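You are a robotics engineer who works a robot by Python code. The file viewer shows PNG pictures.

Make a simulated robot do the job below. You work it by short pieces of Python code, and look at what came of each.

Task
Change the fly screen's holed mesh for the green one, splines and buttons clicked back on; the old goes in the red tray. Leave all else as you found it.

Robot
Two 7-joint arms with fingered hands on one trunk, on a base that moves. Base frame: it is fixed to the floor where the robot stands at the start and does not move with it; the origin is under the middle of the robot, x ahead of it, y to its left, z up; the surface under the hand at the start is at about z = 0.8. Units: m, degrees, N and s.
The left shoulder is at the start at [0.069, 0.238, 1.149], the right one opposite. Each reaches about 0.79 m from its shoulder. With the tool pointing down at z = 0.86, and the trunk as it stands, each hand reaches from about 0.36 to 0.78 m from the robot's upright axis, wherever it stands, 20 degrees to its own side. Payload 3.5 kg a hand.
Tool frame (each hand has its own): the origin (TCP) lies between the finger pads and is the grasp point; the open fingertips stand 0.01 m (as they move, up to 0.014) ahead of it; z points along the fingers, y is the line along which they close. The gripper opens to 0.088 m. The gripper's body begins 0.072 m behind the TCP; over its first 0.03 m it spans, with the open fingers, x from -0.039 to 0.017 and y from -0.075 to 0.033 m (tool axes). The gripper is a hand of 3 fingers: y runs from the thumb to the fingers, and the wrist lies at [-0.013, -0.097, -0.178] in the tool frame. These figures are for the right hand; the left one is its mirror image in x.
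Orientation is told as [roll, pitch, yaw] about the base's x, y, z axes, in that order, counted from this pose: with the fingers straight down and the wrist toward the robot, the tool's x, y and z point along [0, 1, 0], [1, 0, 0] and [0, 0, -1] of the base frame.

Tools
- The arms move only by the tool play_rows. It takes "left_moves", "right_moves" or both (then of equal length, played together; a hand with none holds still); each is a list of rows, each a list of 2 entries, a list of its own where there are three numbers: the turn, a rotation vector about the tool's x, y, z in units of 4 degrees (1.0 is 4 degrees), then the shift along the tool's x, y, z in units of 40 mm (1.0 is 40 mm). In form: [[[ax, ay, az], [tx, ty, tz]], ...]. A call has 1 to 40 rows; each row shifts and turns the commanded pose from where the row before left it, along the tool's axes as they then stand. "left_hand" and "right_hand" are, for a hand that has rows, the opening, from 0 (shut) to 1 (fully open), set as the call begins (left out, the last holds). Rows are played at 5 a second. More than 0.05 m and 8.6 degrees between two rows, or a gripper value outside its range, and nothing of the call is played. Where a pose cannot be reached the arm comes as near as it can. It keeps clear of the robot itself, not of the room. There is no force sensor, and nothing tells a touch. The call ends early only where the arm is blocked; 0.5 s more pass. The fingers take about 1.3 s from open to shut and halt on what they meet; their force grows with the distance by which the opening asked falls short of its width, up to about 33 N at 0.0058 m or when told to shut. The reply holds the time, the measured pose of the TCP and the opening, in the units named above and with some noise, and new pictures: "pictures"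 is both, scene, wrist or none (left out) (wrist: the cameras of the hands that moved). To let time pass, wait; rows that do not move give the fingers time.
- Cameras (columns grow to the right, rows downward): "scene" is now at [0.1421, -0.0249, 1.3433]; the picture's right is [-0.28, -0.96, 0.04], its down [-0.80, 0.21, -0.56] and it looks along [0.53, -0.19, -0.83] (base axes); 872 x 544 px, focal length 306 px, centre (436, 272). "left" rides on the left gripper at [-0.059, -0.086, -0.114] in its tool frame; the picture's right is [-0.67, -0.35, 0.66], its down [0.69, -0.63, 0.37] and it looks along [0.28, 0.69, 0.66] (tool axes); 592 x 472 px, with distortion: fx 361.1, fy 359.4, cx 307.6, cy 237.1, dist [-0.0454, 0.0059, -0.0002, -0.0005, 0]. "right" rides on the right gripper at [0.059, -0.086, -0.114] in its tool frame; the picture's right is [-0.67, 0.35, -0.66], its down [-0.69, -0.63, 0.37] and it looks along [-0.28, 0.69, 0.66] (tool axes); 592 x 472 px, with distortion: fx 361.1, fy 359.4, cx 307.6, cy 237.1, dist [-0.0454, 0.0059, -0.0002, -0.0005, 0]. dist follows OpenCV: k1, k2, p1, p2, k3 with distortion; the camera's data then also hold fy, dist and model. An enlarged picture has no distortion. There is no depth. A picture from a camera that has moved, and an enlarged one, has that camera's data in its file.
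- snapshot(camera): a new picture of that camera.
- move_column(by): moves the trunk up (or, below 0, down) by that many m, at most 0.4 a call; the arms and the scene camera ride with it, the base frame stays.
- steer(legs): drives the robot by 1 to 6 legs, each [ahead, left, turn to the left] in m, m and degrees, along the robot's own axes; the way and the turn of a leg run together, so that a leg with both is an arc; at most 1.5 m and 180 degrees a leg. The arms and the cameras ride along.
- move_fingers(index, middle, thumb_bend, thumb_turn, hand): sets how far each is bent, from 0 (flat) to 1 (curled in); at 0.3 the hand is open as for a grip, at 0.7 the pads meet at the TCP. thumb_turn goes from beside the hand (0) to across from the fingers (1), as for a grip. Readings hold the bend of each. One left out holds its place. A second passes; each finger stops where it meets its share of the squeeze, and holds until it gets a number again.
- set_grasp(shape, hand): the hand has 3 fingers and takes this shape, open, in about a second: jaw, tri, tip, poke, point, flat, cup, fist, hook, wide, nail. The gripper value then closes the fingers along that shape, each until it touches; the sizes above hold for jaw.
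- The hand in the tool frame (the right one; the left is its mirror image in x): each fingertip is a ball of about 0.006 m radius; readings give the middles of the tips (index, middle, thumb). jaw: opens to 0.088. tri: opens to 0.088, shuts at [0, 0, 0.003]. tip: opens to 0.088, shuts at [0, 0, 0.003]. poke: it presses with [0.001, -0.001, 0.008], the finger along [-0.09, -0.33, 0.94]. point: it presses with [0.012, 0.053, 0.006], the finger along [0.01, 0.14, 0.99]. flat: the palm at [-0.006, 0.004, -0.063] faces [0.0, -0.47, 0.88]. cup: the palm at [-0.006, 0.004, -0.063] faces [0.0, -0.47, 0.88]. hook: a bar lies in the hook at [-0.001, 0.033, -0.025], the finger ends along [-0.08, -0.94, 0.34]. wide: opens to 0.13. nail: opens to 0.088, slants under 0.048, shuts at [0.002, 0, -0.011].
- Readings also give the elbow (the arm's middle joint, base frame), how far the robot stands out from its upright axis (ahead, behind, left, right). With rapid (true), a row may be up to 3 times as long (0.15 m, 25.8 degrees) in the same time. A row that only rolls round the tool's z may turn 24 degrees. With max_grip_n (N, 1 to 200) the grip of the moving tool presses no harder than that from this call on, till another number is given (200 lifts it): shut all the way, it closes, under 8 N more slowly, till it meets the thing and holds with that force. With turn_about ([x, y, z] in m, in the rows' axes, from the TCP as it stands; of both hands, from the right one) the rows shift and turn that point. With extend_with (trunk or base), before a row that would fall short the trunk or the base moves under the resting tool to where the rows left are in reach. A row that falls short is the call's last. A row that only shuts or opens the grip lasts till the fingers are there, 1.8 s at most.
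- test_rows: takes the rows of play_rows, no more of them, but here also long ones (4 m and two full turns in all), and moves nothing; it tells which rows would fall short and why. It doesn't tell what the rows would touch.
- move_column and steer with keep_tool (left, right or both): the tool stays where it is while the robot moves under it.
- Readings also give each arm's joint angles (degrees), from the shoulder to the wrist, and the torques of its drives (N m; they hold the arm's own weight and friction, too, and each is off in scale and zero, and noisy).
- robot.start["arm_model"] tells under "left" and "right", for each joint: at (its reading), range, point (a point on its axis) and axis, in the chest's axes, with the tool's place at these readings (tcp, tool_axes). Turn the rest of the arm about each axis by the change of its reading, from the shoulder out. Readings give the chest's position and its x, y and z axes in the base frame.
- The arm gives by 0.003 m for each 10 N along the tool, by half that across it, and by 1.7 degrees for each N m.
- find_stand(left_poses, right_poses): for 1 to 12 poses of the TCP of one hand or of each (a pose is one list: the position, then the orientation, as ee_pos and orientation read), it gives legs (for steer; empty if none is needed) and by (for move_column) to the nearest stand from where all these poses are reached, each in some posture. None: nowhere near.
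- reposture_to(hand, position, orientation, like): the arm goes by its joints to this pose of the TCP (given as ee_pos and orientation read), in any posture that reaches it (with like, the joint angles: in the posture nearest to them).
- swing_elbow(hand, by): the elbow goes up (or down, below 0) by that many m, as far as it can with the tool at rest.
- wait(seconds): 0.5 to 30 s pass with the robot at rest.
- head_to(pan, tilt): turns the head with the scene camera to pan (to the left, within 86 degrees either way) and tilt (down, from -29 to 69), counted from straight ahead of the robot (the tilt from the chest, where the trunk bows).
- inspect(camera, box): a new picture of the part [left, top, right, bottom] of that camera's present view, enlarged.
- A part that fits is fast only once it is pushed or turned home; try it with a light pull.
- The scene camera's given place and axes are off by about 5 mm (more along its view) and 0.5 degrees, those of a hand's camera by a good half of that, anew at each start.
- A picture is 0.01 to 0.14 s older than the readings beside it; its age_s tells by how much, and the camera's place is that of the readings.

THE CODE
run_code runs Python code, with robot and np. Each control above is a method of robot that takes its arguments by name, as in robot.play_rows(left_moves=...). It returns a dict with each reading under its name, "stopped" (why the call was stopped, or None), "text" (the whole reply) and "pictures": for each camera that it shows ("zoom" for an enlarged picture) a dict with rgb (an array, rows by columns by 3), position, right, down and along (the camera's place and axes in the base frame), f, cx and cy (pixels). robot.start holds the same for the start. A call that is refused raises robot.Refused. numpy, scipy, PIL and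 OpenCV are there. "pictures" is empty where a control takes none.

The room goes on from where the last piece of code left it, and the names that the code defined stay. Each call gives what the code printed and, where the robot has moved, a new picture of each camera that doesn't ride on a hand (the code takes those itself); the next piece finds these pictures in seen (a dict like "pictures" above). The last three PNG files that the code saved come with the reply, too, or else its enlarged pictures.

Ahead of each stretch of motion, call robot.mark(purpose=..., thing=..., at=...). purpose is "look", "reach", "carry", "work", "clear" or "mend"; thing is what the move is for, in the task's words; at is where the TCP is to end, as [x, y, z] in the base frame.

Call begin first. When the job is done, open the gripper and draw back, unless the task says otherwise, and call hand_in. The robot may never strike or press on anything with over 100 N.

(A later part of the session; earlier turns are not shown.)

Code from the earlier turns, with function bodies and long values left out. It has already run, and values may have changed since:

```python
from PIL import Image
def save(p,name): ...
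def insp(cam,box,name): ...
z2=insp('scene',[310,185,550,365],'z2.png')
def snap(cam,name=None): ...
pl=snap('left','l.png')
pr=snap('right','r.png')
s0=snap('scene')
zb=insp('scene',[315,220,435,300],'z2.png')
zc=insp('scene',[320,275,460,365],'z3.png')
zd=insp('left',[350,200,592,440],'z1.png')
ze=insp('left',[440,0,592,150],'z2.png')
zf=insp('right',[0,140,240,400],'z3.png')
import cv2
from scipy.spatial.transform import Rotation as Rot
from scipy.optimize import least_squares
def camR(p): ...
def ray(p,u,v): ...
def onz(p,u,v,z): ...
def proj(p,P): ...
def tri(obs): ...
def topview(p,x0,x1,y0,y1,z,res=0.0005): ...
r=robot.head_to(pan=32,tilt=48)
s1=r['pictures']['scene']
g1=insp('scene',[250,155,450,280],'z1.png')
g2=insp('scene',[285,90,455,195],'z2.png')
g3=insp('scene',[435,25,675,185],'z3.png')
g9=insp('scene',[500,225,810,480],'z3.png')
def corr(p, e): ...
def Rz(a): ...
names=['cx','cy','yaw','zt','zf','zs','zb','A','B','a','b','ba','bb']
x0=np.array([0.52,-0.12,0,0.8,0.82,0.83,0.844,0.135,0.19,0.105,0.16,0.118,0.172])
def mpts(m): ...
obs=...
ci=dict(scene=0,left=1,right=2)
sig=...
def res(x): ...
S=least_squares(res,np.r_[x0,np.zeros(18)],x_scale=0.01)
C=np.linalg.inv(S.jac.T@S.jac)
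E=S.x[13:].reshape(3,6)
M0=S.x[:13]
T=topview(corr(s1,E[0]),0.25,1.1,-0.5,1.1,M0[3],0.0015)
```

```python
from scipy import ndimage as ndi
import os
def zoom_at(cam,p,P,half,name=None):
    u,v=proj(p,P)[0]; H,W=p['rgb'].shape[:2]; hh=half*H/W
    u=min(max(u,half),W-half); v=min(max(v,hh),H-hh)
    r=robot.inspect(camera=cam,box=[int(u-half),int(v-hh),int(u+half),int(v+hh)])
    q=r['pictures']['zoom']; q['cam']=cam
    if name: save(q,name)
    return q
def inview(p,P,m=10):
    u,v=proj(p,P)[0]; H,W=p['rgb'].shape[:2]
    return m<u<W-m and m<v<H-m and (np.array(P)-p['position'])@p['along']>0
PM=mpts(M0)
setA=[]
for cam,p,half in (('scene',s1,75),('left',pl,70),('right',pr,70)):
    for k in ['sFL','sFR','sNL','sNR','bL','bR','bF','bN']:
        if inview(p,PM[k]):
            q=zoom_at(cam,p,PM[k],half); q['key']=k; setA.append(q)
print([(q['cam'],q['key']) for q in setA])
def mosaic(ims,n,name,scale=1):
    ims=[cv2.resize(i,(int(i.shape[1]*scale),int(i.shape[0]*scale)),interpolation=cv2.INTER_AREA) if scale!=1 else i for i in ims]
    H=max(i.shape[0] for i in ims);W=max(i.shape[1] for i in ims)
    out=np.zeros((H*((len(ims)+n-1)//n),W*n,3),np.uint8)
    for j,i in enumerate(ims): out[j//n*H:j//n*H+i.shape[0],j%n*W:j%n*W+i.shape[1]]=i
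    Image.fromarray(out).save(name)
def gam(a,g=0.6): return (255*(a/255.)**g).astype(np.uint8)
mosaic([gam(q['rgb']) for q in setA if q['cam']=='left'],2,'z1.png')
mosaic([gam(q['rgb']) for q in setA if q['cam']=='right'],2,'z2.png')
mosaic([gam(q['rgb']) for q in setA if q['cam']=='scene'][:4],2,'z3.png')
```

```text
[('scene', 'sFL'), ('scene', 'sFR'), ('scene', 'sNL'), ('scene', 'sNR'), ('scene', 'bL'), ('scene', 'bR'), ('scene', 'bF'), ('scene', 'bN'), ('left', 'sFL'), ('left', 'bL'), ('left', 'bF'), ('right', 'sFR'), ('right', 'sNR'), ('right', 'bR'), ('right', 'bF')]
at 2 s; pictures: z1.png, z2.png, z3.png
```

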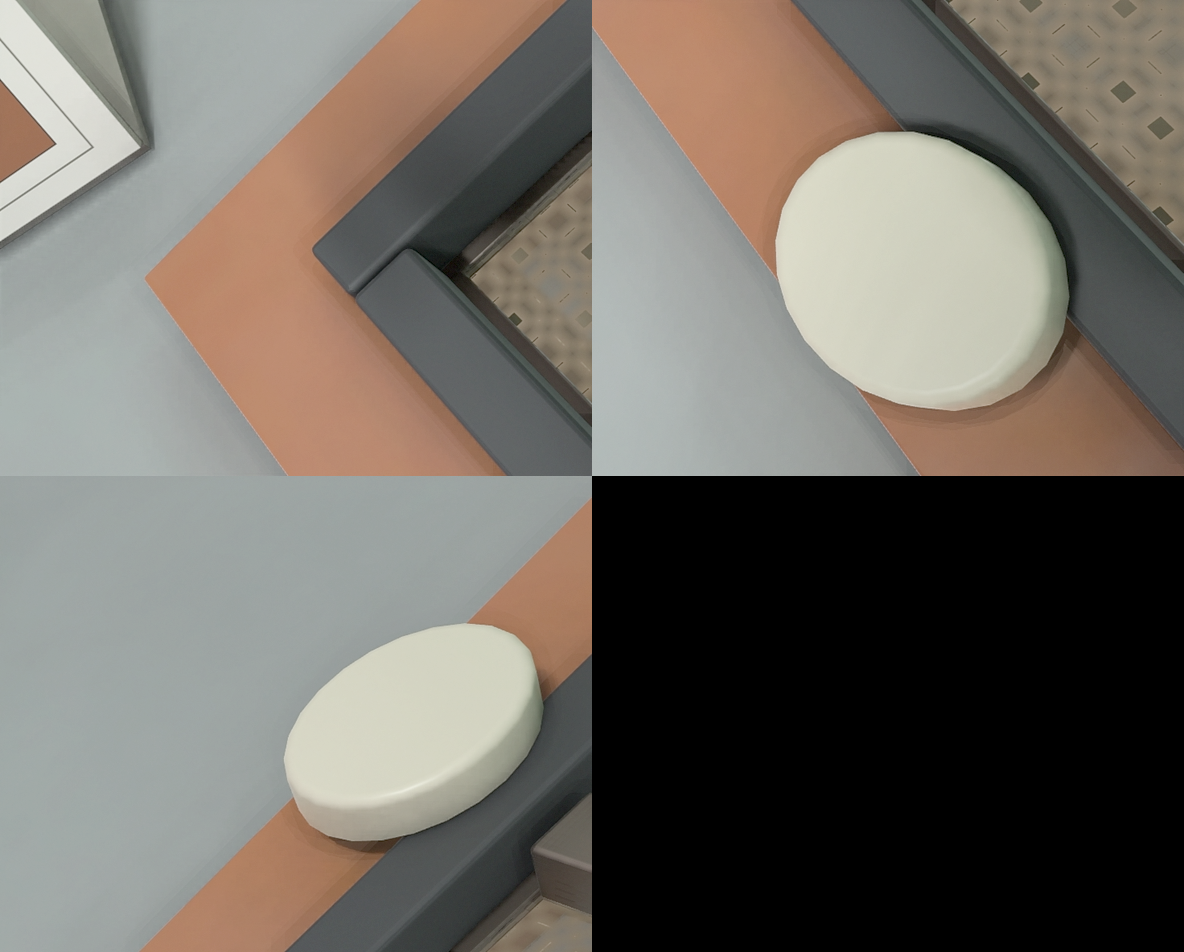

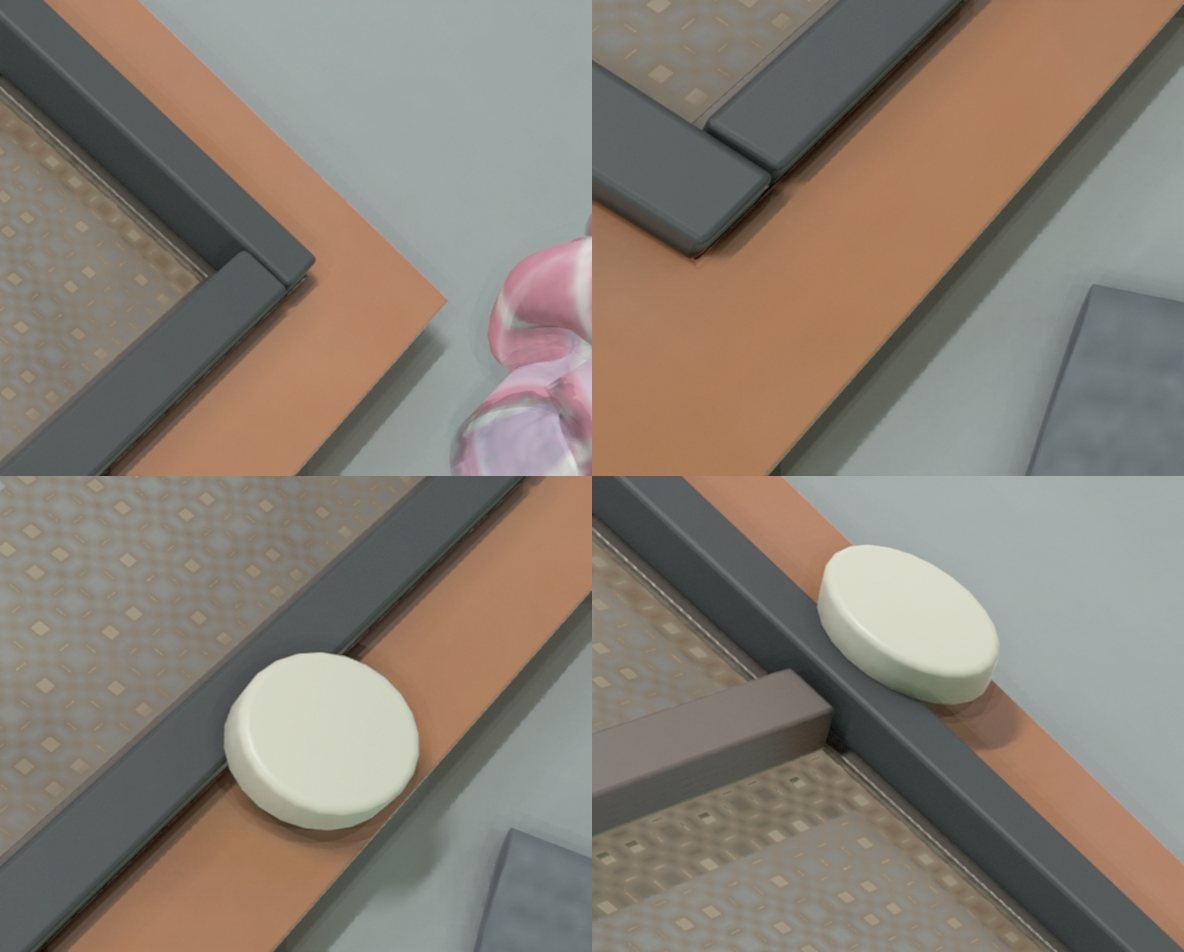

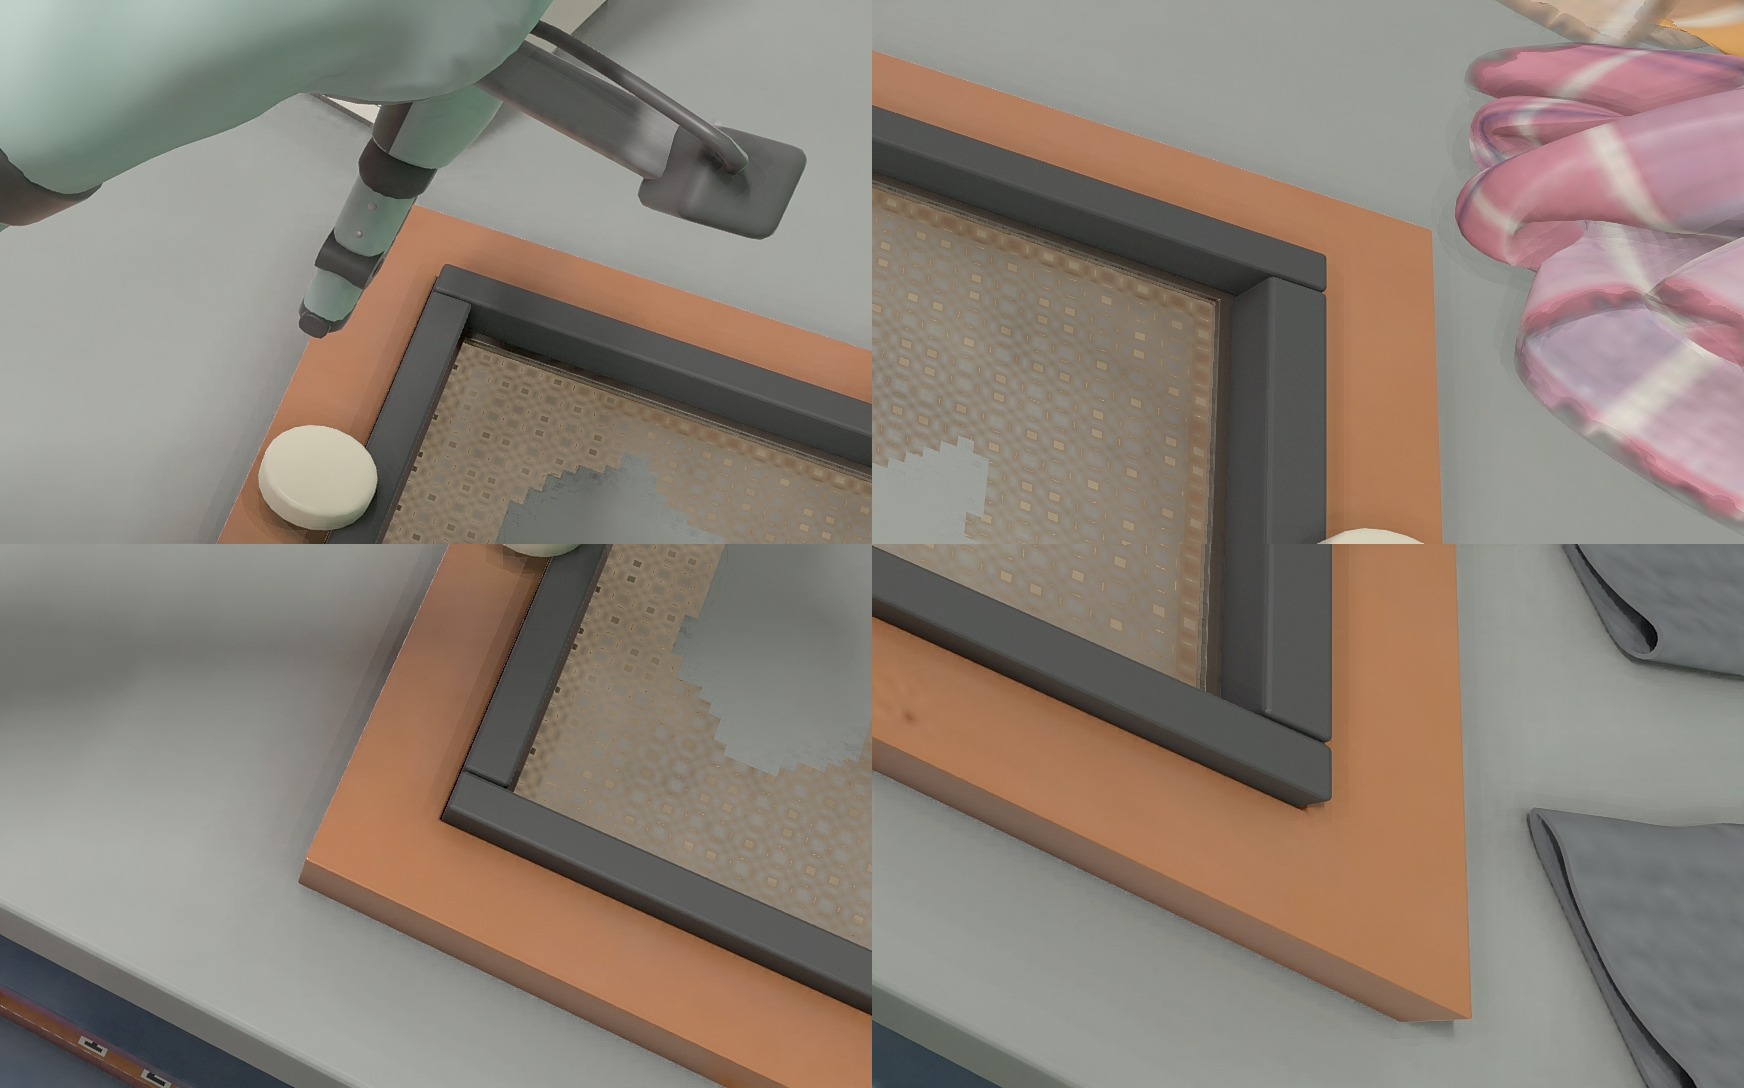

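```python
for q in setA: print(q['cam'],q['position'],q['along'],q['f'])
def unit(v): v=np.asarray(v,float); return v/np.linalg.norm(v,axis=-1,keepdims=True)
# primitives: ('box',name,R,c,half,r,mode) ('cyl',name,R,c,(R,halfh),r,mode) ('line',name,P0,P1)
def box(name,R,c,h,r=0.,mode='sil'): return dict(t='box',n=name,R=R,c=np.array(c,float),h=np.array(h,float),r=r,mode=mode)
def cyl(name,R,c,rad,hh,r=0.,mode='sil'): return dict(t='cyl',n=name,R=R,c=np.array(c,float),rad=rad,hh=hh,r=r,mode=mode)
def line(name,P0,P1): return dict(t='line',n=name,P0=np.array(P0,float),P1=np.array(P1,float))
NS=40
def prim_samples(o,cam):
    if o['t']=='line':
        s=(np.arange(NS)+.5)/NS; P=o['P0']+s[:,None]*(o['P1']-o['P0']); return P,np.tile(unit(o['P1']-o['P0']),(NS,1)),np.ones(NS,bool)
    if o['mode']=='none': return np.zeros((0,3)),np.zeros((0,3)),np.zeros(0,bool)
    cl=(cam-o['c'])@o['R']; Q=[];D=[];N1=[];N2=[]; r=o['r']
    if o['t']=='box':
        h=o['h']-r; I=np.eye(3); big=o.get('nmax',None)
        for ax in range(3):
            a,b=(ax+1)%3,(ax+2)%3
            n=NS if o['h'][ax]>0.03 else 4
            s=((np.arange(n)+.5)/n*2-1)*(0.98 if n>4 else 0.7)
            for sa in(1,-1):
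                for sb in(1,-1):
                    Q.append(s[:,None]*h[ax]*I[ax]+sa*h[a]*I[a]+sb*h[b]*I[b]);D.append(np.tile(I[ax],(n,1)));N1.append(np.tile(sa*I[a],(n,1)));N2.append(np.tile(sb*I[b],(n,1)))
    else:
        n=48;t=np.arange(n)*2*np.pi/n; rad=np.stack([np.cos(t),np.sin(t),0*t],1); tg=np.stack([-np.sin(t),np.cos(t),0*t],1)
        for sz in(1,-1):
            Q.append(rad*(o['rad']-r)+[0,0,sz*(o['hh']-r)]);D.append(tg);N1.append(rad);N2.append(np.tile([0,0,sz*1.],(n,1)))
        ph=np.arctan2(cl[1],cl[0]); da=np.arccos(min(1,o['rad']/max(np.hypot(cl[0],cl[1]),1e-6)))
        for sg in(1,-1):
            a=ph+sg*da; e=np.array([np.cos(a),np.sin(a),0]); tt=np.array([-np.sin(a),np.cos(a),0])
            Q.append(e*(o['rad']-r)+np.linspace(-.6,.6,5)[:,None]*[0,0,o['hh']]);D.append(np.tile([0,0,1.],(5,1)));N1.append(np.tile(e+.5*tt,(5,1)));N2.append(np.tile(e-.5*tt,(5,1)))
    Q,D,N1,N2=map(np.concatenate,(Q,D,N1,N2)); V=unit(cl-Q)
    f1=(V*N1).sum(1);f2=(V*N2).sum(1); sil=(f1*f2<0)
    n=unit(np.cross(D,V)); n*=np.sign((n*(N1+N2)).sum(1))[:,None]
    cre=(f1>0)&(f2>0); n[cre]=unit(N1+N2)[cre]
    ok=sil|(cre if o['mode']=='all' else False)
    return (Q+r*n)@o['R'].T+o['c'],D@o['R'].T,ok
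def hidden(P,cam,objs,eps=0.0007):
    hid=np.zeros(len(P),bool)
    for o in objs:
        if o['t']=='line' or o.get('noocc'): continue
        a=(P-o['c'])@o['R']; d=(cam-o['c'])@o['R']-a
        with np.errstate(all='ignore'):
            if o['t']=='box':
                h=np.maximum(o['h']-eps,1e-4); t1=(-h-a)/d;t2=(h-a)/d; lo=np.minimum(t1,t2).max(1);hi=np.maximum(t1,t2).min(1)
            else:
                t1=(-o['hh']+eps-a[:,2])/d[:,2];t2=(o['hh']-eps-a[:,2])/d[:,2];A=(d[:,:2]**2).sum(1);B=(a[:,:2]*d[:,:2]).sum(1);Cc=(a[:,:2]**2).sum(1)-(o['rad']-eps)**2
                ds=B*B-A*Cc; sq=np.sqrt(np.maximum(ds,0)); lo=np.maximum(np.minimum(t1,t2),(-B-sq)/A);hi=np.minimum(np.maximum(t1,t2),(-B+sq)/A); hi[ds<0]=-1
        hid|=(lo<hi)&(hi>0)&(lo<1)
    return hid
def all_samples(objs,cam):
    S=[prim_samples(o,cam) for o in objs]
    return [np.concatenate([s[i] for s in S]) for i in range(3)]+[np.concatenate([np.full(len(s[0]),j) for j,s in enumerate(S)])]
def feat(p):
    if '_f' not in p:
        p['_f']=ndi.gaussian_filter(255*(p['rgb']/255.)**0.6,(1.0,1.0,0)).astype(np.float32)
    return p['_f']
def measure(p,q,objs,wmm,thr=2.0,use=None):
    P,D,ok,idx=all_samples(objs,q['position']); H,W=p['rgb'].shape[:2]
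    dep=(P-q['position'])@q['along']; ok=ok&(dep>0.03)&~hidden(P,q['position'],objs)
    if use is not None: ok&=np.array([use(objs[j]['n']) for j in idx])
    uv=proj(q,P); ok&=(uv[:,0]>6)&(uv[:,0]<W-6)&(uv[:,1]>6)&(uv[:,1]<H-6)
    I=np.where(ok)[0]
    if len(I)==0: return I,np.zeros((0,2)),np.zeros((0,2)),np.zeros(0)
    t=unit(proj(q,P[I]+1e-4*D[I])-uv[I]); n=np.stack([-t[:,1],t[:,0]],1); ppm=q['f']/dep[I]/1000
    w=np.maximum(wmm*ppm,2.5); s=np.linspace(-1,1,81); F=feat(p); G=0
    def smp(off):
        X=uv[I,None,:]+n[:,None,:]*(s[None,:,None]*w[:,None,None]+off)-0.5+0*t[:,None,:]
        out=0
        for k in(-2,0,2):
            Y=(X+k*t[:,None,:]).astype(np.float32); out=out+cv2.remap(F,Y[...,0],Y[...,1],cv2.INTER_LINEAR,borderMode=cv2.BORDER_REPLICATE)
        return out/3
    G=np.linalg.norm(smp(1.)-smp(-1.),axis=2)/2
    k=(G*(1-0.4*s**2)).argmax(1); g=G[np.arange(len(I)),k]
    k2=np.array([max(0,kk-6)+G[i,max(0,kk-6):kk+7].argmax() for i,kk in enumerate(k)])
    good=(g>thr)&(k2>0)&(k2<80)
    m=uv[I]+n*(s[k2]*w)[:,None]
    return I[good],m[good],n[good],ppm[good]
def overlay(p,q,objs,g=0.7,col=(255,255,0)):
    im=gam(p['rgb'],g).copy(); P,D,ok,idx=all_samples(objs,q['position']); ok=ok&~hidden(P,q['position'],objs)&((P-q['position'])@q['along']>0.03)
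    for u,v in proj(q,P[ok]):
        if abs(u)<5000 and abs(v)<5000: cv2.circle(im,(int(round((u-.5)*8)),int(round((v-.5)*8))),12,col,-1,cv2.LINE_AA,3)
    return im
G=dict(cx=0.504,cy=-0.1177,yaw=0.0265,zt=0.8055,hf=0.019,hs=0.0097,hb=0.0196,A=0.143,B=0.1921,a=0.1117,b=0.1612,ba=0.1227,bb=0.1712,w=0.014,sh=0.02,br=0.017,bt=0.009,gap=0.0008,barw=0.012,barh=0.004)
def frame_objs(g,have=('bL','bR','bF','bN','sF','sN','sL','sR','bar')):
    R=Rz(g['yaw']);c=np.array([g['cx'],g['cy'],g['zt']]);zf=g['hf'];W=lambda v:c+R@np.array(v,float);O=[]
    fr=box('frame',R,W([0,0,zf/2]),[g['A'],g['B'],zf/2],0,'all');fr['noocc']=True;O.append(fr)
    ra,rb=g['a']+g['gap'],g['b']+g['gap']
    for s in(1,-1):
        O.append(box('occ',R,W([s*(ra+g['A'])/2,0,zf/2]),[(g['A']-ra)/2,g['B'],zf/2],0,'none'));O.append(box('occ',R,W([0,s*(rb+g['B'])/2,zf/2]),[g['A'],(g['B']-rb)/2,zf/2],0,'none'))
    zs=zf+g['hs']-g['sh']/2;w=g['w']
    for n,s in(('sF',1),('sN',-1)):
        if n in have:O.append(box(n,R,W([s*(g['a']-w/2),0,zs]),[w/2,g['b'],g['sh']/2],0.0012))
    for n,s in(('sL',1),('sR',-1)):
        if n in have:O.append(box(n,R,W([0,s*(g['b']-w/2),zs]),[g['a']-w-0.0005,w/2,g['sh']/2],0.0012))
    for n,v in dict(bL=(0,g['bb']),bR=(0,-g['bb']),bF=(g['ba'],0),bN=(-g['ba'],0)).items():
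        if n in have:O.append(cyl(n,R,W([v[0],v[1],zf+g['hb']-g['bt']/2]),g['br'],g['bt']/2,0.0012))
    if 'bar' in have:O.append(box('bar',R,W([0,0,zf+g['barh']-0.007]),[g['a']-w-0.001,g['barw']/2,0.007],0.0007))
    return O
def efit(pics,g0,free,build,E0,freeE=(0,1,2),ws=(3,2,1.2,0.8),prior=None,Esig=None,verbose=True,Eprior=None,posenoise=False):
    # pics: list of pictures, each with 'cam' and optional 'arg','use'
    g=dict(g0);E=E0.copy();nf=len(free);Esig=sig if Esig is None else Esig; Ep=np.zeros((3,6)) if Eprior is None else Eprior
    def unpack(x):
        gg=dict(g);gg.update(zip(free,x[:nf]));EE=E.copy()
        for j,c in enumerate(freeE):EE[c]=x[nf+6*j:nf+6*j+6]
        return gg,EE
    for wmm in ws:
        Ms=[measure(p,corr(p,E[ci[p['cam']]]),build(g,p),wmm,use=p.get('use')) for p in pics]
        def rr(x):
            gg,EE=unpack(x);r=[]
            for p,(I,m,n,ppm) in zip(pics,Ms):
                if len(I)==0: continue
                q=corr(p,EE[ci[p['cam']]]);P=all_samples(build(gg,p),q['position'])[0][I]
                e=((proj(q,P)-m)*n).sum(1)/ppm/(0.2*wmm); r.append(np.sign(e)*np.sqrt(np.log1p(e*e))*0.2*wmm/0.5*p.get('wt',1))
            r+=[((EE-Ep)/Esig)[c] for c in freeE]
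            r.append(np.array([(gg[k]-g0[k])/(prior or {}).get(k,0.05) for k in free]))
            return np.concatenate(r)
        x=np.r_[[g[k] for k in free],np.concatenate([E[c] for c in freeE]) if len(freeE) else []]
        S=least_squares(rr,x,x_scale=0.001,max_nfev=8,diff_step=None); g,E=unpack(S.x)
    sd=np.sqrt(np.diag(np.linalg.inv(S.jac.T@S.jac)))
    if verbose:
        print('n',[len(m[0]) for m in Ms],'rms',round(float(np.sqrt(np.mean(S.fun**2))*0.5),3))
        print(' '.join('%s=%.4f(%.4f)'%(k,g[k],s) for k,s in zip(free,sd)))
        if len(freeE): print(E)
    return g,E
for p,c in((z2,'scene'),(zb,'scene'),(zc,'scene'),(zd,'left'),(zf,'right')): p['cam']=c
picsA=setA+[z2,zb,zc]
import time;t=time.time()
G1,E1=efit(picsA,G,[k for k in G if k not in('gap',)],lambda g,p:frame_objs(g,p.get('have',('bL','bR','bF','bN','sF','sN','sL','sR','bar'))),E)
print(time.time()-t)
O=frame_objs(G1)
mosaic([overlay(q,corr(q,E1[ci[q['cam']]]),O) for q in setA if q['cam']!='scene'],3,'z1.png')
mosaic([overlay(q,corr(q,E1[0]),O) for q in [setA[1],setA[3],z2,zc]],2,'z2.png')
```

```text
scene [0.1331 0.0408 1.3447] [ 0.4551  0.356  -0.8162] 1781.7
scene [0.1331 0.0408 1.3447] [ 0.4551  0.356  -0.8162] 1781.7
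scene [0.1331 0.0408 1.3447] [ 0.4551  0.356  -0.8162] 1781.7
scene [0.1331 0.0408 1.3447] [ 0.4551  0.356  -0.8162] 1781.7
scene [0.1331 0.0408 1.3447] [ 0.4551  0.356  -0.8162] 1773.7
scene [0.1331 0.0408 1.3447] [ 0.4551  0.356  -0.8162] 1781.7
scene [0.1331 0.0408 1.3447] [ 0.4551  0.356  -0.8162] 1781.7
scene [0.1331 0.0408 1.3447] [ 0.4551  0.356  -0.8162] 1773.7
left [0.4369 0.0109 1.066 ] [ 0.693   0.2866 -0.6615] 1509.6
left [0.4369 0.0109 1.066 ] [ 0.693   0.2866 -0.6615] 1454.4
left [0.4369 0.0109 1.066 ] [ 0.693   0.2866 -0.6615] 1408.9
right [ 0.351  -0.3014  1.122 ] [ 0.6921 -0.2838 -0.6637] 1496.6
right [ 0.351  -0.3014  1.122 ] [ 0.6921 -0.2838 -0.6637] 1421.2
right [ 0.351  -0.3014  1.122 ] [ 0.6921 -0.2838 -0.6637] 1481.0
right [ 0.351  -0.3014  1.122 ] [ 0.6921 -0.2838 -0.6637] 1407.2
n [174, 106, 119, 78, 205, 146, 179, 148, 48, 86, 80, 78, 42, 131, 122, 812, 295, 262] rms 0.142
cx=0.5075(0.0020) cy=-0.1180(0.0010) yaw=0.0266(0.0017) zt=0.8027(0.0026) hf=0.0191(0.0002) hs=0.0082(0.0001) hb=0.0196(0.0001) A=0.1443(0.0006) B=0.1942(0.0008) a=0.1142(0.0005) b=0.1632(0.0007) ba=0.1236(0.0005) bb=0.1734(0.0008) w=0.0158(0.0001) sh=0.0167(0.0002) br=0.0179(0.0001) bt=0.0102(0.0001) barw=0.0118(0.0001) barh=0.0045(0.0002)
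[[ 0.0004  0.001  -0.0004 -0.0003 -0.0048  0.0062]
 [-0.0007 -0.0025  0.0068  0.001  -0.0056 -0.0008]
 [-0.0024 -0.0011 -0.0054  0.0027  0.0033  0.0031]]
55.720298051834106
at 2 s; pictures: z1.png, z2.png
```

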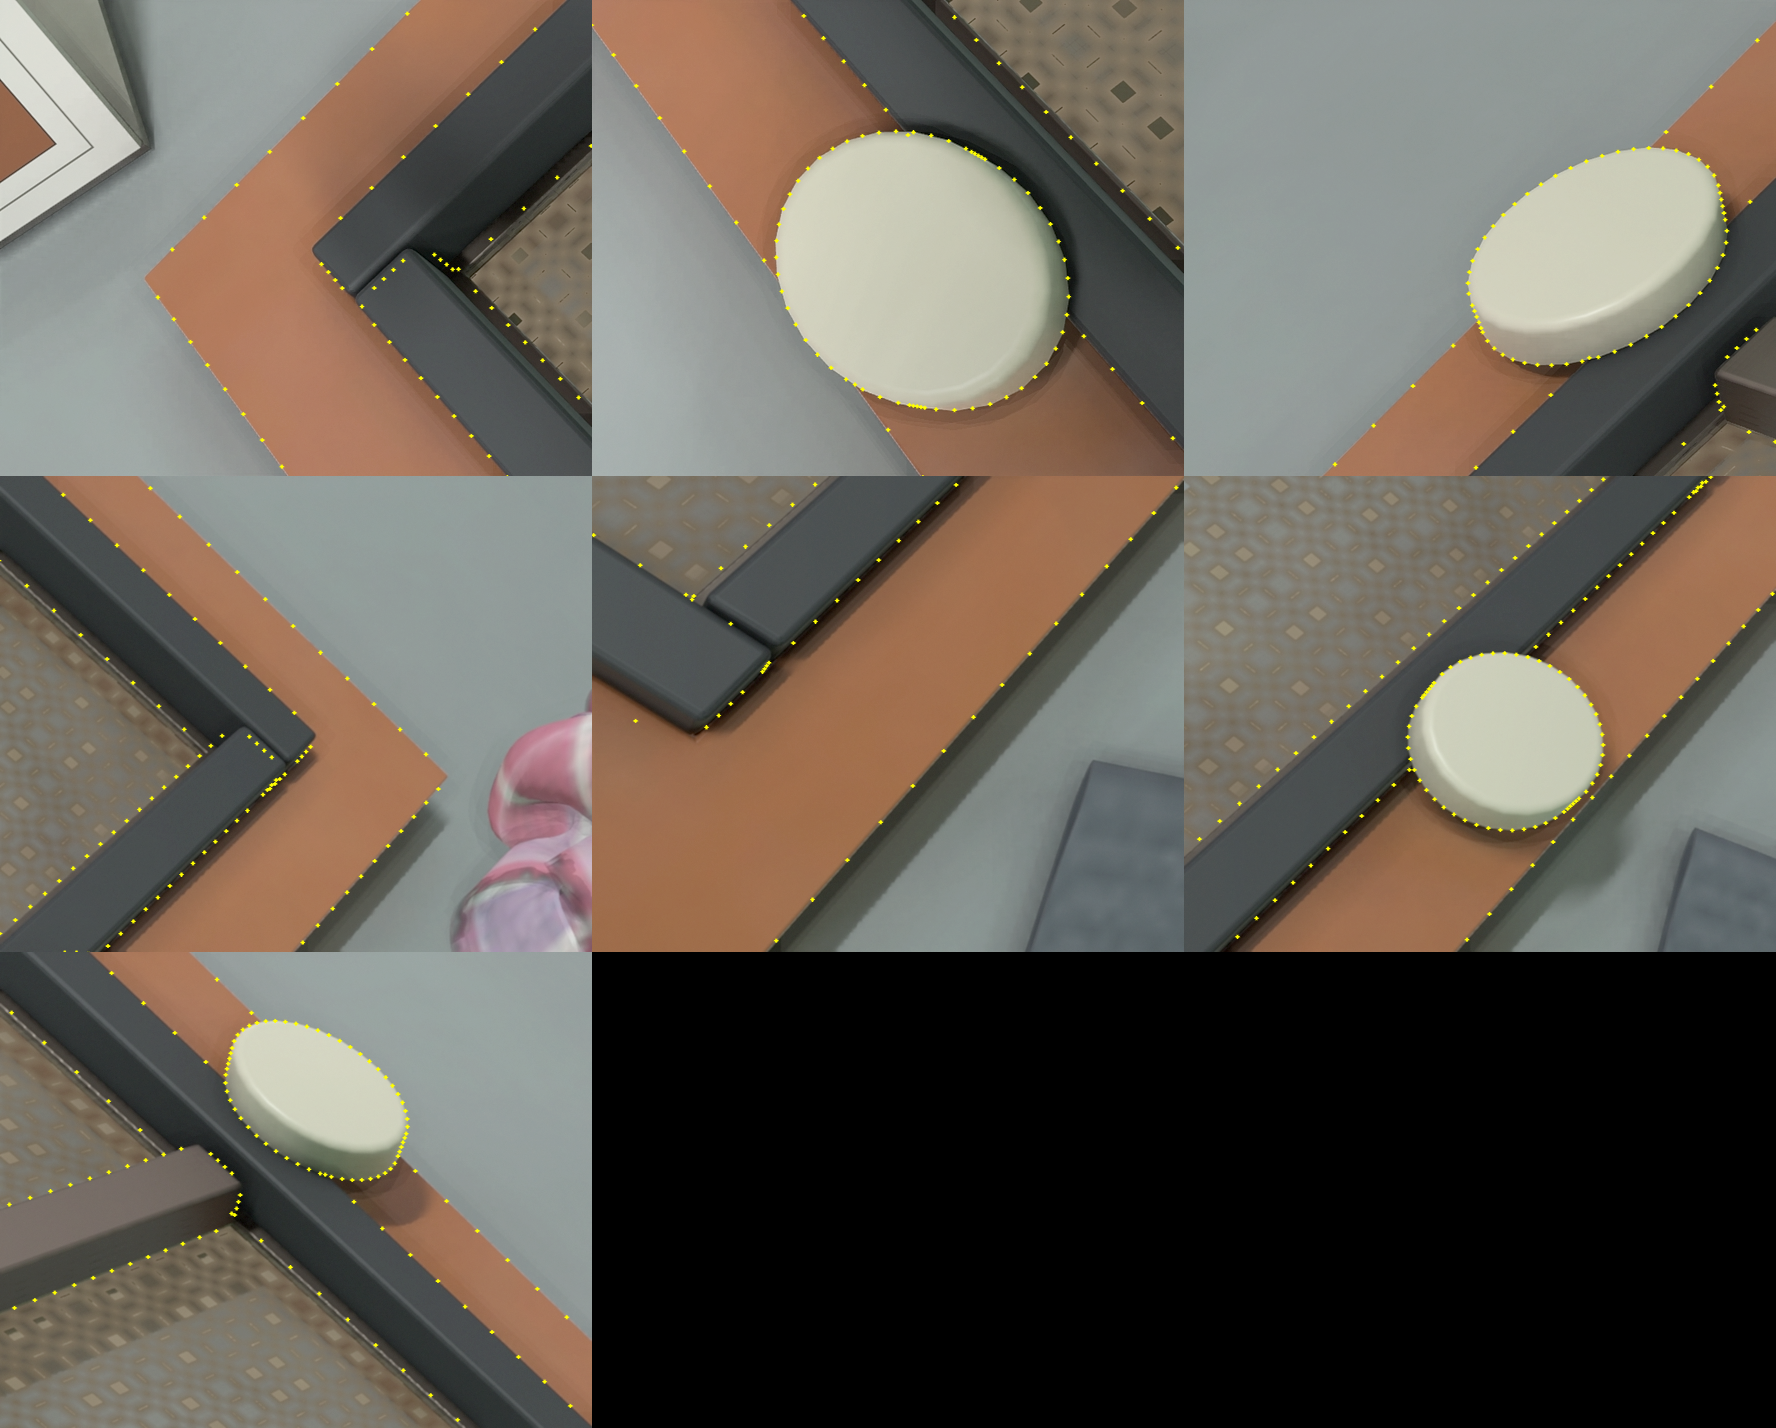

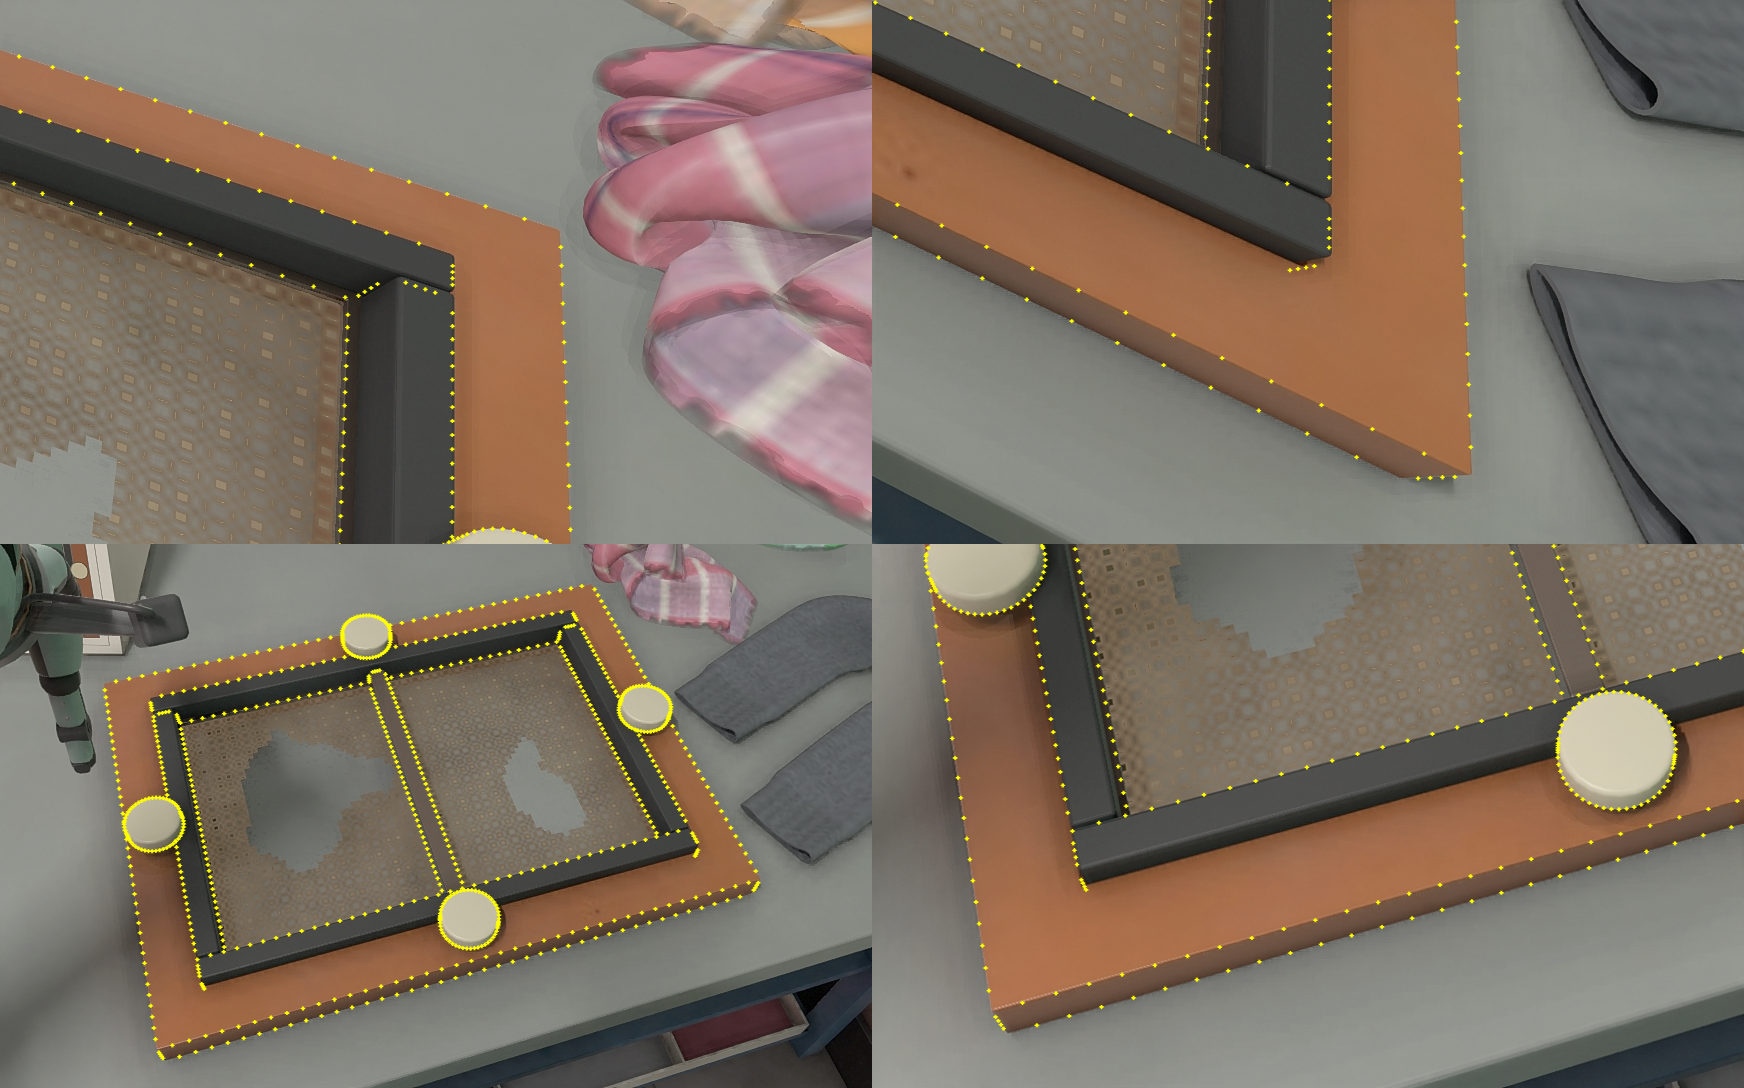

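```python
print(r['text'])
rs=robot.snapshot(camera='right'); print(rs.keys()); print(rs['text'])
print({k:v for k,v in rs['pictures']['right'].items() if k!='rgb'})
tr=robot.test_rows(left_moves=[[[0,0,5],[1,0,0]],[[0,0,0],[0,0,1]]]); print(tr)
```

```text
time: 1.6
left_ee_pos: [0.5231, 0.0685, 0.9513]
left_orientation: [0.1, 0.1, 0.1]
left_width: 0.0877
left_shape: jaw
left_bend: [0.3, 0.3, 0.3, 0.97]
left_fingertips: [[-0.0052, 0.0496, 0.0019], [0.009, 0.0497, 0.0032], [-0.0001, -0.0499, 0.002]]
left_joint angles: [53.4, 19.8, -29.2, 109.3, 68.9, -137.2, 99.5]
left_joint torques: [11.57, 2.03, 4.25, 1.13, -0.28, -0.05, 0.15]
left_elbow: [0.3014, 0.2846, 0.963]
right_ee_pos: [0.4352, -0.3595, 1.0072]
right_orientation: [0.3, 0.2, -0.1]
right_width: 0.0874
right_shape: jaw
right_bend: [0.3, 0.3, 0.3, 0.97]
right_fingertips: [[0.0041, 0.0484, 0.0021], [-0.0082, 0.0496, 0.0035], [0.0001, -0.0496, 0.001]]
right_joint angles: [55.7, 109.8, -50.1, 130.4, 89.2, -58.3, 68.5]
right_joint torques: [5.33, 7.98, 6.25, -1.99, -0.08, 0.05, -0.02]
right_elbow: [0.1019, -0.5226, 1.2467]
trunk travel left (down, up): [-0.225, 0.23]
robot x, y, heading: [0.0019, -0.0004, -0.3]
stands out: [0.586, 0.23, 0.35, 0.601]
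chest position: [0.0155, -0.0024, 1.1521]
chest axes: [[0.9898, 0.0001, -0.1427], [0.0001, 1.0, 0.0016], [0.1427, -0.0016, 0.9898]]
head pan, tilt: [32.0, 48.0]
dict_keys(['stopped', 'text', 'taken', 'pictures'])
taken
{'position': array([ 0.351 , -0.3014,  1.122 ]), 'right': array([ 0.3486, -0.6738,  0.6516]), 'down': array([-0.6321, -0.6823, -0.3674]), 'along': array([ 0.6921, -0.2838, -0.6637]), 'f': 361.1, 'cx': 307.6, 'cy': 237.1, 'fy': 359.4, 'dist': array([-0.0454,  0.0059, -0.0002, -0.0005,  0.    ]), 'model': 'radial', 'age_s': 0.05}
{'stopped': None, 'text': 'every row is in reach\nleft fingertips at the last pose, as now bent (base frame): [[0.565, 0.088, 0.909], [0.571, 0.101, 0.908], [0.474, 0.127, 0.91]]', 'every row is in reach': '', 'left fingertips at the last pose, as now bent (base frame)': [[0.565, 0.088, 0.909], [0.571, 0.101, 0.908], [0.474, 0.127, 0.91]], 'pictures': {}}
at 2 s; pictures: scene
```

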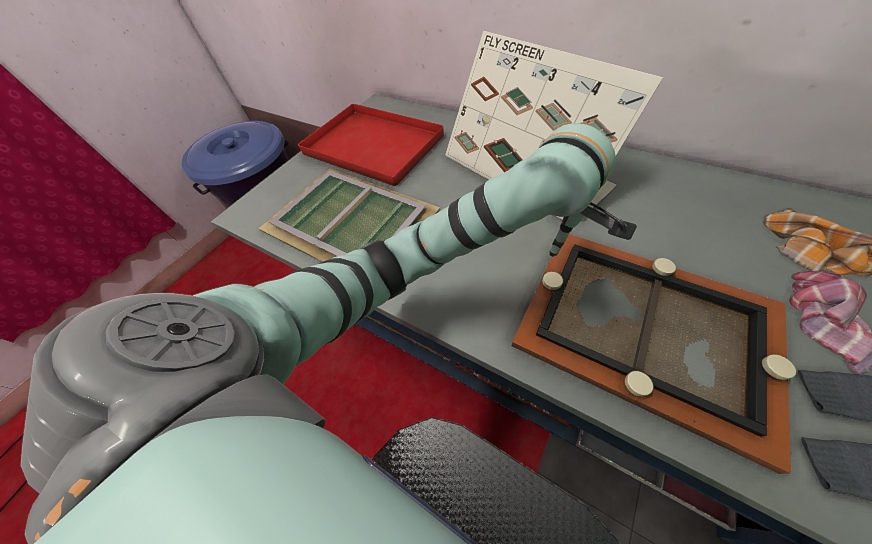

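```python
R0=np.array([[0,1,0],[1,0,0],[0,0,-1.]]).T
def ori(r,p,y): return Rot.from_euler('xyz',[r,p,y],degrees=True).as_matrix()@R0
def rpy(R): return Rot.from_matrix(R@R0.T).as_euler('xyz',degrees=True)
AM=robot.start['arm_model']
def fk(h,q):
    m=AM[h];R=np.eye(3);t=np.zeros(3);pts=[]
    for i in range(7):
        a=unit(m['axis'][i]);p=np.array(m['point'][i]);pts.append(R@p+t)
        Ri=Rot.from_rotvec(a*np.radians(q[i]-m['at'][i])).as_matrix();ti=p-Ri@p
        t=R@ti+t;R=R@Ri
    return R@np.array(m['tcp'])+t,R@np.array(m['tool_axes']).T,pts
CH0=np.array([0.0155,-0.0024,1.1521]);CR0=np.array([[0.9898,0.0001,-0.1427],[0.0001,1.0,0.0016],[0.1427,-0.0016,0.9898]]).T
def ik(h,P,R,stand=(0,0,0,0),q0=None):
    Rb=Rz(np.radians(stand[2]));c=Rb@CH0+[stand[0],stand[1],stand[3]];Rc=Rb@CR0
    Pl=Rc.T@(np.array(P)-c);Rl=Rc.T@R;m=AM[h];rg=np.array(m['range']);q0=np.array(m['at']) if q0 is None else q0
    def f(q):
        p,Rq,_=fk(h,q);mid=rg.mean(1);hw=(rg[:,1]-rg[:,0])/2
        return np.r_[(p-Pl)*1000,Rot.from_matrix(Rq@Rl.T).as_rotvec()*300,0.3*((q-mid)/hw)**3,0.001*(q-q0)]
    S=least_squares(f,np.clip(q0,rg[:,0]+1,rg[:,1]-1),bounds=(rg[:,0],rg[:,1]),max_nfev=60)
    return S.x,np.linalg.norm(S.fun[:6]),c+Rc@fk(h,S.x)[2][3]
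c0=corr(s0,E1[0]);c1=corr(s1,E1[0]);zt=G1['zt']
print('table right',onz(c0,712,273,zt),onz(c0,550,103,zt),'front edge',onz(c0,300,400,zt))
print('card',onz(corr(zd,E1[1]),72,24,zt),onz(corr(g3,E1[0]),64,445,zt))
print('tray bottom',[onz(corr(g2,E1[0]),u,v,zt) for u,v in((95,337),(572,499),(816,245))])
print('board',[onz(corr(g1,E1[0]),u,v,zt+0.005) for u,v in((39,320),(347,58),(828,230))])
tests={'bL':((0.503,0.055,0.84),(0,0,-30)),'bR':((0.512,-0.291,0.84),(0,0,-45)),'bF':((0.631,-0.115,0.84),(0,0,-45)),'bN':((0.384,-0.121,0.84),(0,0,-45)),
'sL':((0.503,0.038,0.83),(0,0,-88.5)),'sR':((0.512,-0.274,0.83),(0,0,-88.5)),'sF':((0.615,-0.115,0.83),(0,0,1.5)),'sN':((0.40,-0.121,0.83),(0,0,1.5)),
'st1':((0.5,0.12,0.815),(0,0,-88.5)),'st2':((0.5,0.24,0.815),(0,0,-88.5)),'b1':((0.40,0.30,0.82),(-45,0,0)),'b2':((0.60,0.30,0.82),(-45,0,0))}
for st in [(0,0,0,0),(0,-0.05,-15,0),(0,-0.12,0,0),(0,0,-22,0)]:
    print(st)
    for k,(P,o) in tests.items():
        q,e,el=ik('left',P,ori(*o),st);print('  ',k,np.round(q),round(e,1),np.round(el,2))
```

```text
table right [ 0.3278 -0.7283  0.8027] [ 1.0648 -0.7223  0.8027] front edge [0.3017 0.1434 0.8027]
card [0.6923 0.0645 0.8027] [0.8007 0.4725 0.8027]
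tray bottom [array([0.6168, 0.884 , 0.8027]), array([0.624 , 0.5241, 0.8027]), array([0.8819, 0.5259, 0.8027])]
board [array([0.3301, 0.7486, 0.8077]), array([0.5988, 0.7513, 0.8077]), array([0.6024, 0.3709, 0.8077])]
(0, 0, 0, 0)
   bL [ 44.  29. -40. 106.  58. -91.  55.] 0.0 [0.26 0.34 0.94]
   bR [ 96. -23. -90.  18.  96. -44.  33.] 12.5 [0.28 0.02 1.09]
   bF [ 83.  -1. -56.  27.  79. -53.   9.] 0.0 [0.34 0.13 1.07]
   bN [ 55.  12. -61. 105.  53. -96.  70.] 0.0 [0.29 0.23 0.95]
   sL [ 51.  25. -34.  83.  98. -93. -18.] 0.0 [0.29 0.31 0.96]
   sR [ 93. -20. -81.  11. 133. -54. -40.] 31.7 [0.29 0.04 1.08]
   sF [ 86.  -4. -74.  34.  62. -71.  89.] 0.0 [0.33 0.11 1.07]
   sN [  59.    1.  -66.   94.   57. -130.  131.] 0.0 [0.29 0.17 0.96]
   st1 [ 44.  32. -27.  85. 103. -97. -25.] 0.0 [0.26 0.36 0.95]
   st2 [  38.   41.  -17.   82.  114. -105.  -35.] 0.0 [0.23 0.41 0.96]
   b1 [ -2.  76. -22. 111. 117. -21.   9.] 0.0 [0.06 0.53 1.06]
   b2 [ 35.  46. -16.  66. 109. -57.  16.] 0.0 [0.22 0.43 0.97]
(0, -0.05, -15, 0)
   bL [ 22.  49. -21. 122.  61. -89.  57.] 0.0 [0.27 0.35 0.95]
   bR [ 71.  12. -59.  71.  57. -75.  62.] 0.0 [0.38 0.07 1.02]
   bF [ 57.  29. -38.  74.  66. -73.  31.] 0.0 [0.39 0.18 0.99]
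   bN [  33.   25.  -44.  126.   52. -109.   70.] 0.0 [0.29 0.21 0.9 ]
   sL [ 29.  44. -16. 102. 103. -94. -15.] 0.0 [0.3  0.32 0.95]
   sR [ 67.  11. -47.  60.  85. -71.  -8.] 0.0 [0.38 0.07 1.01]
   sF [  57.   22.  -42.   78.   46. -101.   96.] 0.0 [0.38 0.14 0.98]
   sN [  25.    2.  -41.  117.   32. -140.  109.] 0.0 [0.22 0.12 0.86]
   st1 [ 22.  58. -16. 100. 113. -84. -30.] 0.0 [0.27 0.38 0.99]
   st2 [  11.   56.    4.   90.  123. -102.  -40.] 0.0 [0.23 0.39 0.98]
   b1 [-38.  56.  20. 107. 128. -42.  -2.] 0.0 [0.03 0.44 1.04]
   b2 [ 12.  46.  21.  70. 109. -74.  15.] 0.0 [0.22 0.37 0.94]
(0, -0.12, 0, 0)
   bL [ 33.  40. -25. 110.  67. -87.  39.] 0.0 [0.21 0.29 0.94]
   bR [ 77.   6. -68.  67.  63. -66.  53.] 0.0 [0.34 0.05 1.04]
   bF [ 67.  18. -43.  59.  72. -68.  13.] 0.0 [0.34 0.13 1.01]
   bN [  36.   24.  -45.  123.   57. -101.   56.] 0.0 [0.23 0.2  0.9 ]
   sL [ 43.  37. -25.  86. 109. -99. -26.] 0.0 [0.26 0.26 0.96]
   sR [ 73.   2. -52.  50.  95. -71. -21.] 0.0 [0.34 0.04 1.02]
   sF [ 62.  12. -43.  68.  43. -91.  81.] 0.0 [0.32 0.11 0.99]
   sN [  34.    9.  -49.  116.   42. -134.  107.] 0.0 [0.21 0.13 0.88]
   st1 [  38.   41.  -17.   82.  114. -105.  -35.] 0.0 [0.23 0.29 0.96]
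   st2 [  38.   53.  -18.   68.  127. -107.  -51.] 0.0 [0.22 0.33 1.  ]
   b1 [ -8.  61.   6.  90. 131. -58.   1.] 0.0 [0.03 0.39 1.  ]
   b2 [ 45.  46.  -4.  33. 120. -78.  -3.] 0.0 [0.26 0.3  1.  ]
(0, 0, -22, 0)
   bL [ 21.  52. -23. 126.  58. -91.  68.] 0.0 [0.31 0.37 0.96]
   bR [ 72.  13. -60.  67.  56. -75.  66.] 0.0 [0.4  0.07 1.03]
   bF [ 51.  25. -25.  76.  57. -82.  33.] 0.0 [0.39 0.18 0.96]
   bN [  33.   22.  -43.  124.   50. -113.   76.] 0.0 [0.31 0.22 0.89]
   sL [ 26.  49. -18. 107.  99. -86. -10.] 0.0 [0.33 0.35 0.96]
   sR [ 67.  13. -45.  58.  82. -70.  -4.] 0.0 [0.4  0.08 1.01]
   sF [  56.   22.  -39.   78.   45. -106.  101.] 0.0 [0.39 0.15 0.97]
   sN [  24.   -3.  -37.  113.   25. -140.  109.] 0.0 [0.22 0.12 0.86]
   st1 [ 15.  58. -11. 106. 107. -80. -23.] 0.0 [0.29 0.41 0.98]
   st2 [  1.  56.  10. 100. 119. -96. -36.] 0.0 [0.24 0.43 0.98]
   b1 [-59.  79.  10. 115.  28.  19.  82.] 0.0 [0.13 0.51 1.16]
   b2 [ -1.  47.  23.  82. 108. -63.  20.] 0.0 [0.22 0.42 0.95]
at 2 s; pictures: none, as the robot has not moved
```

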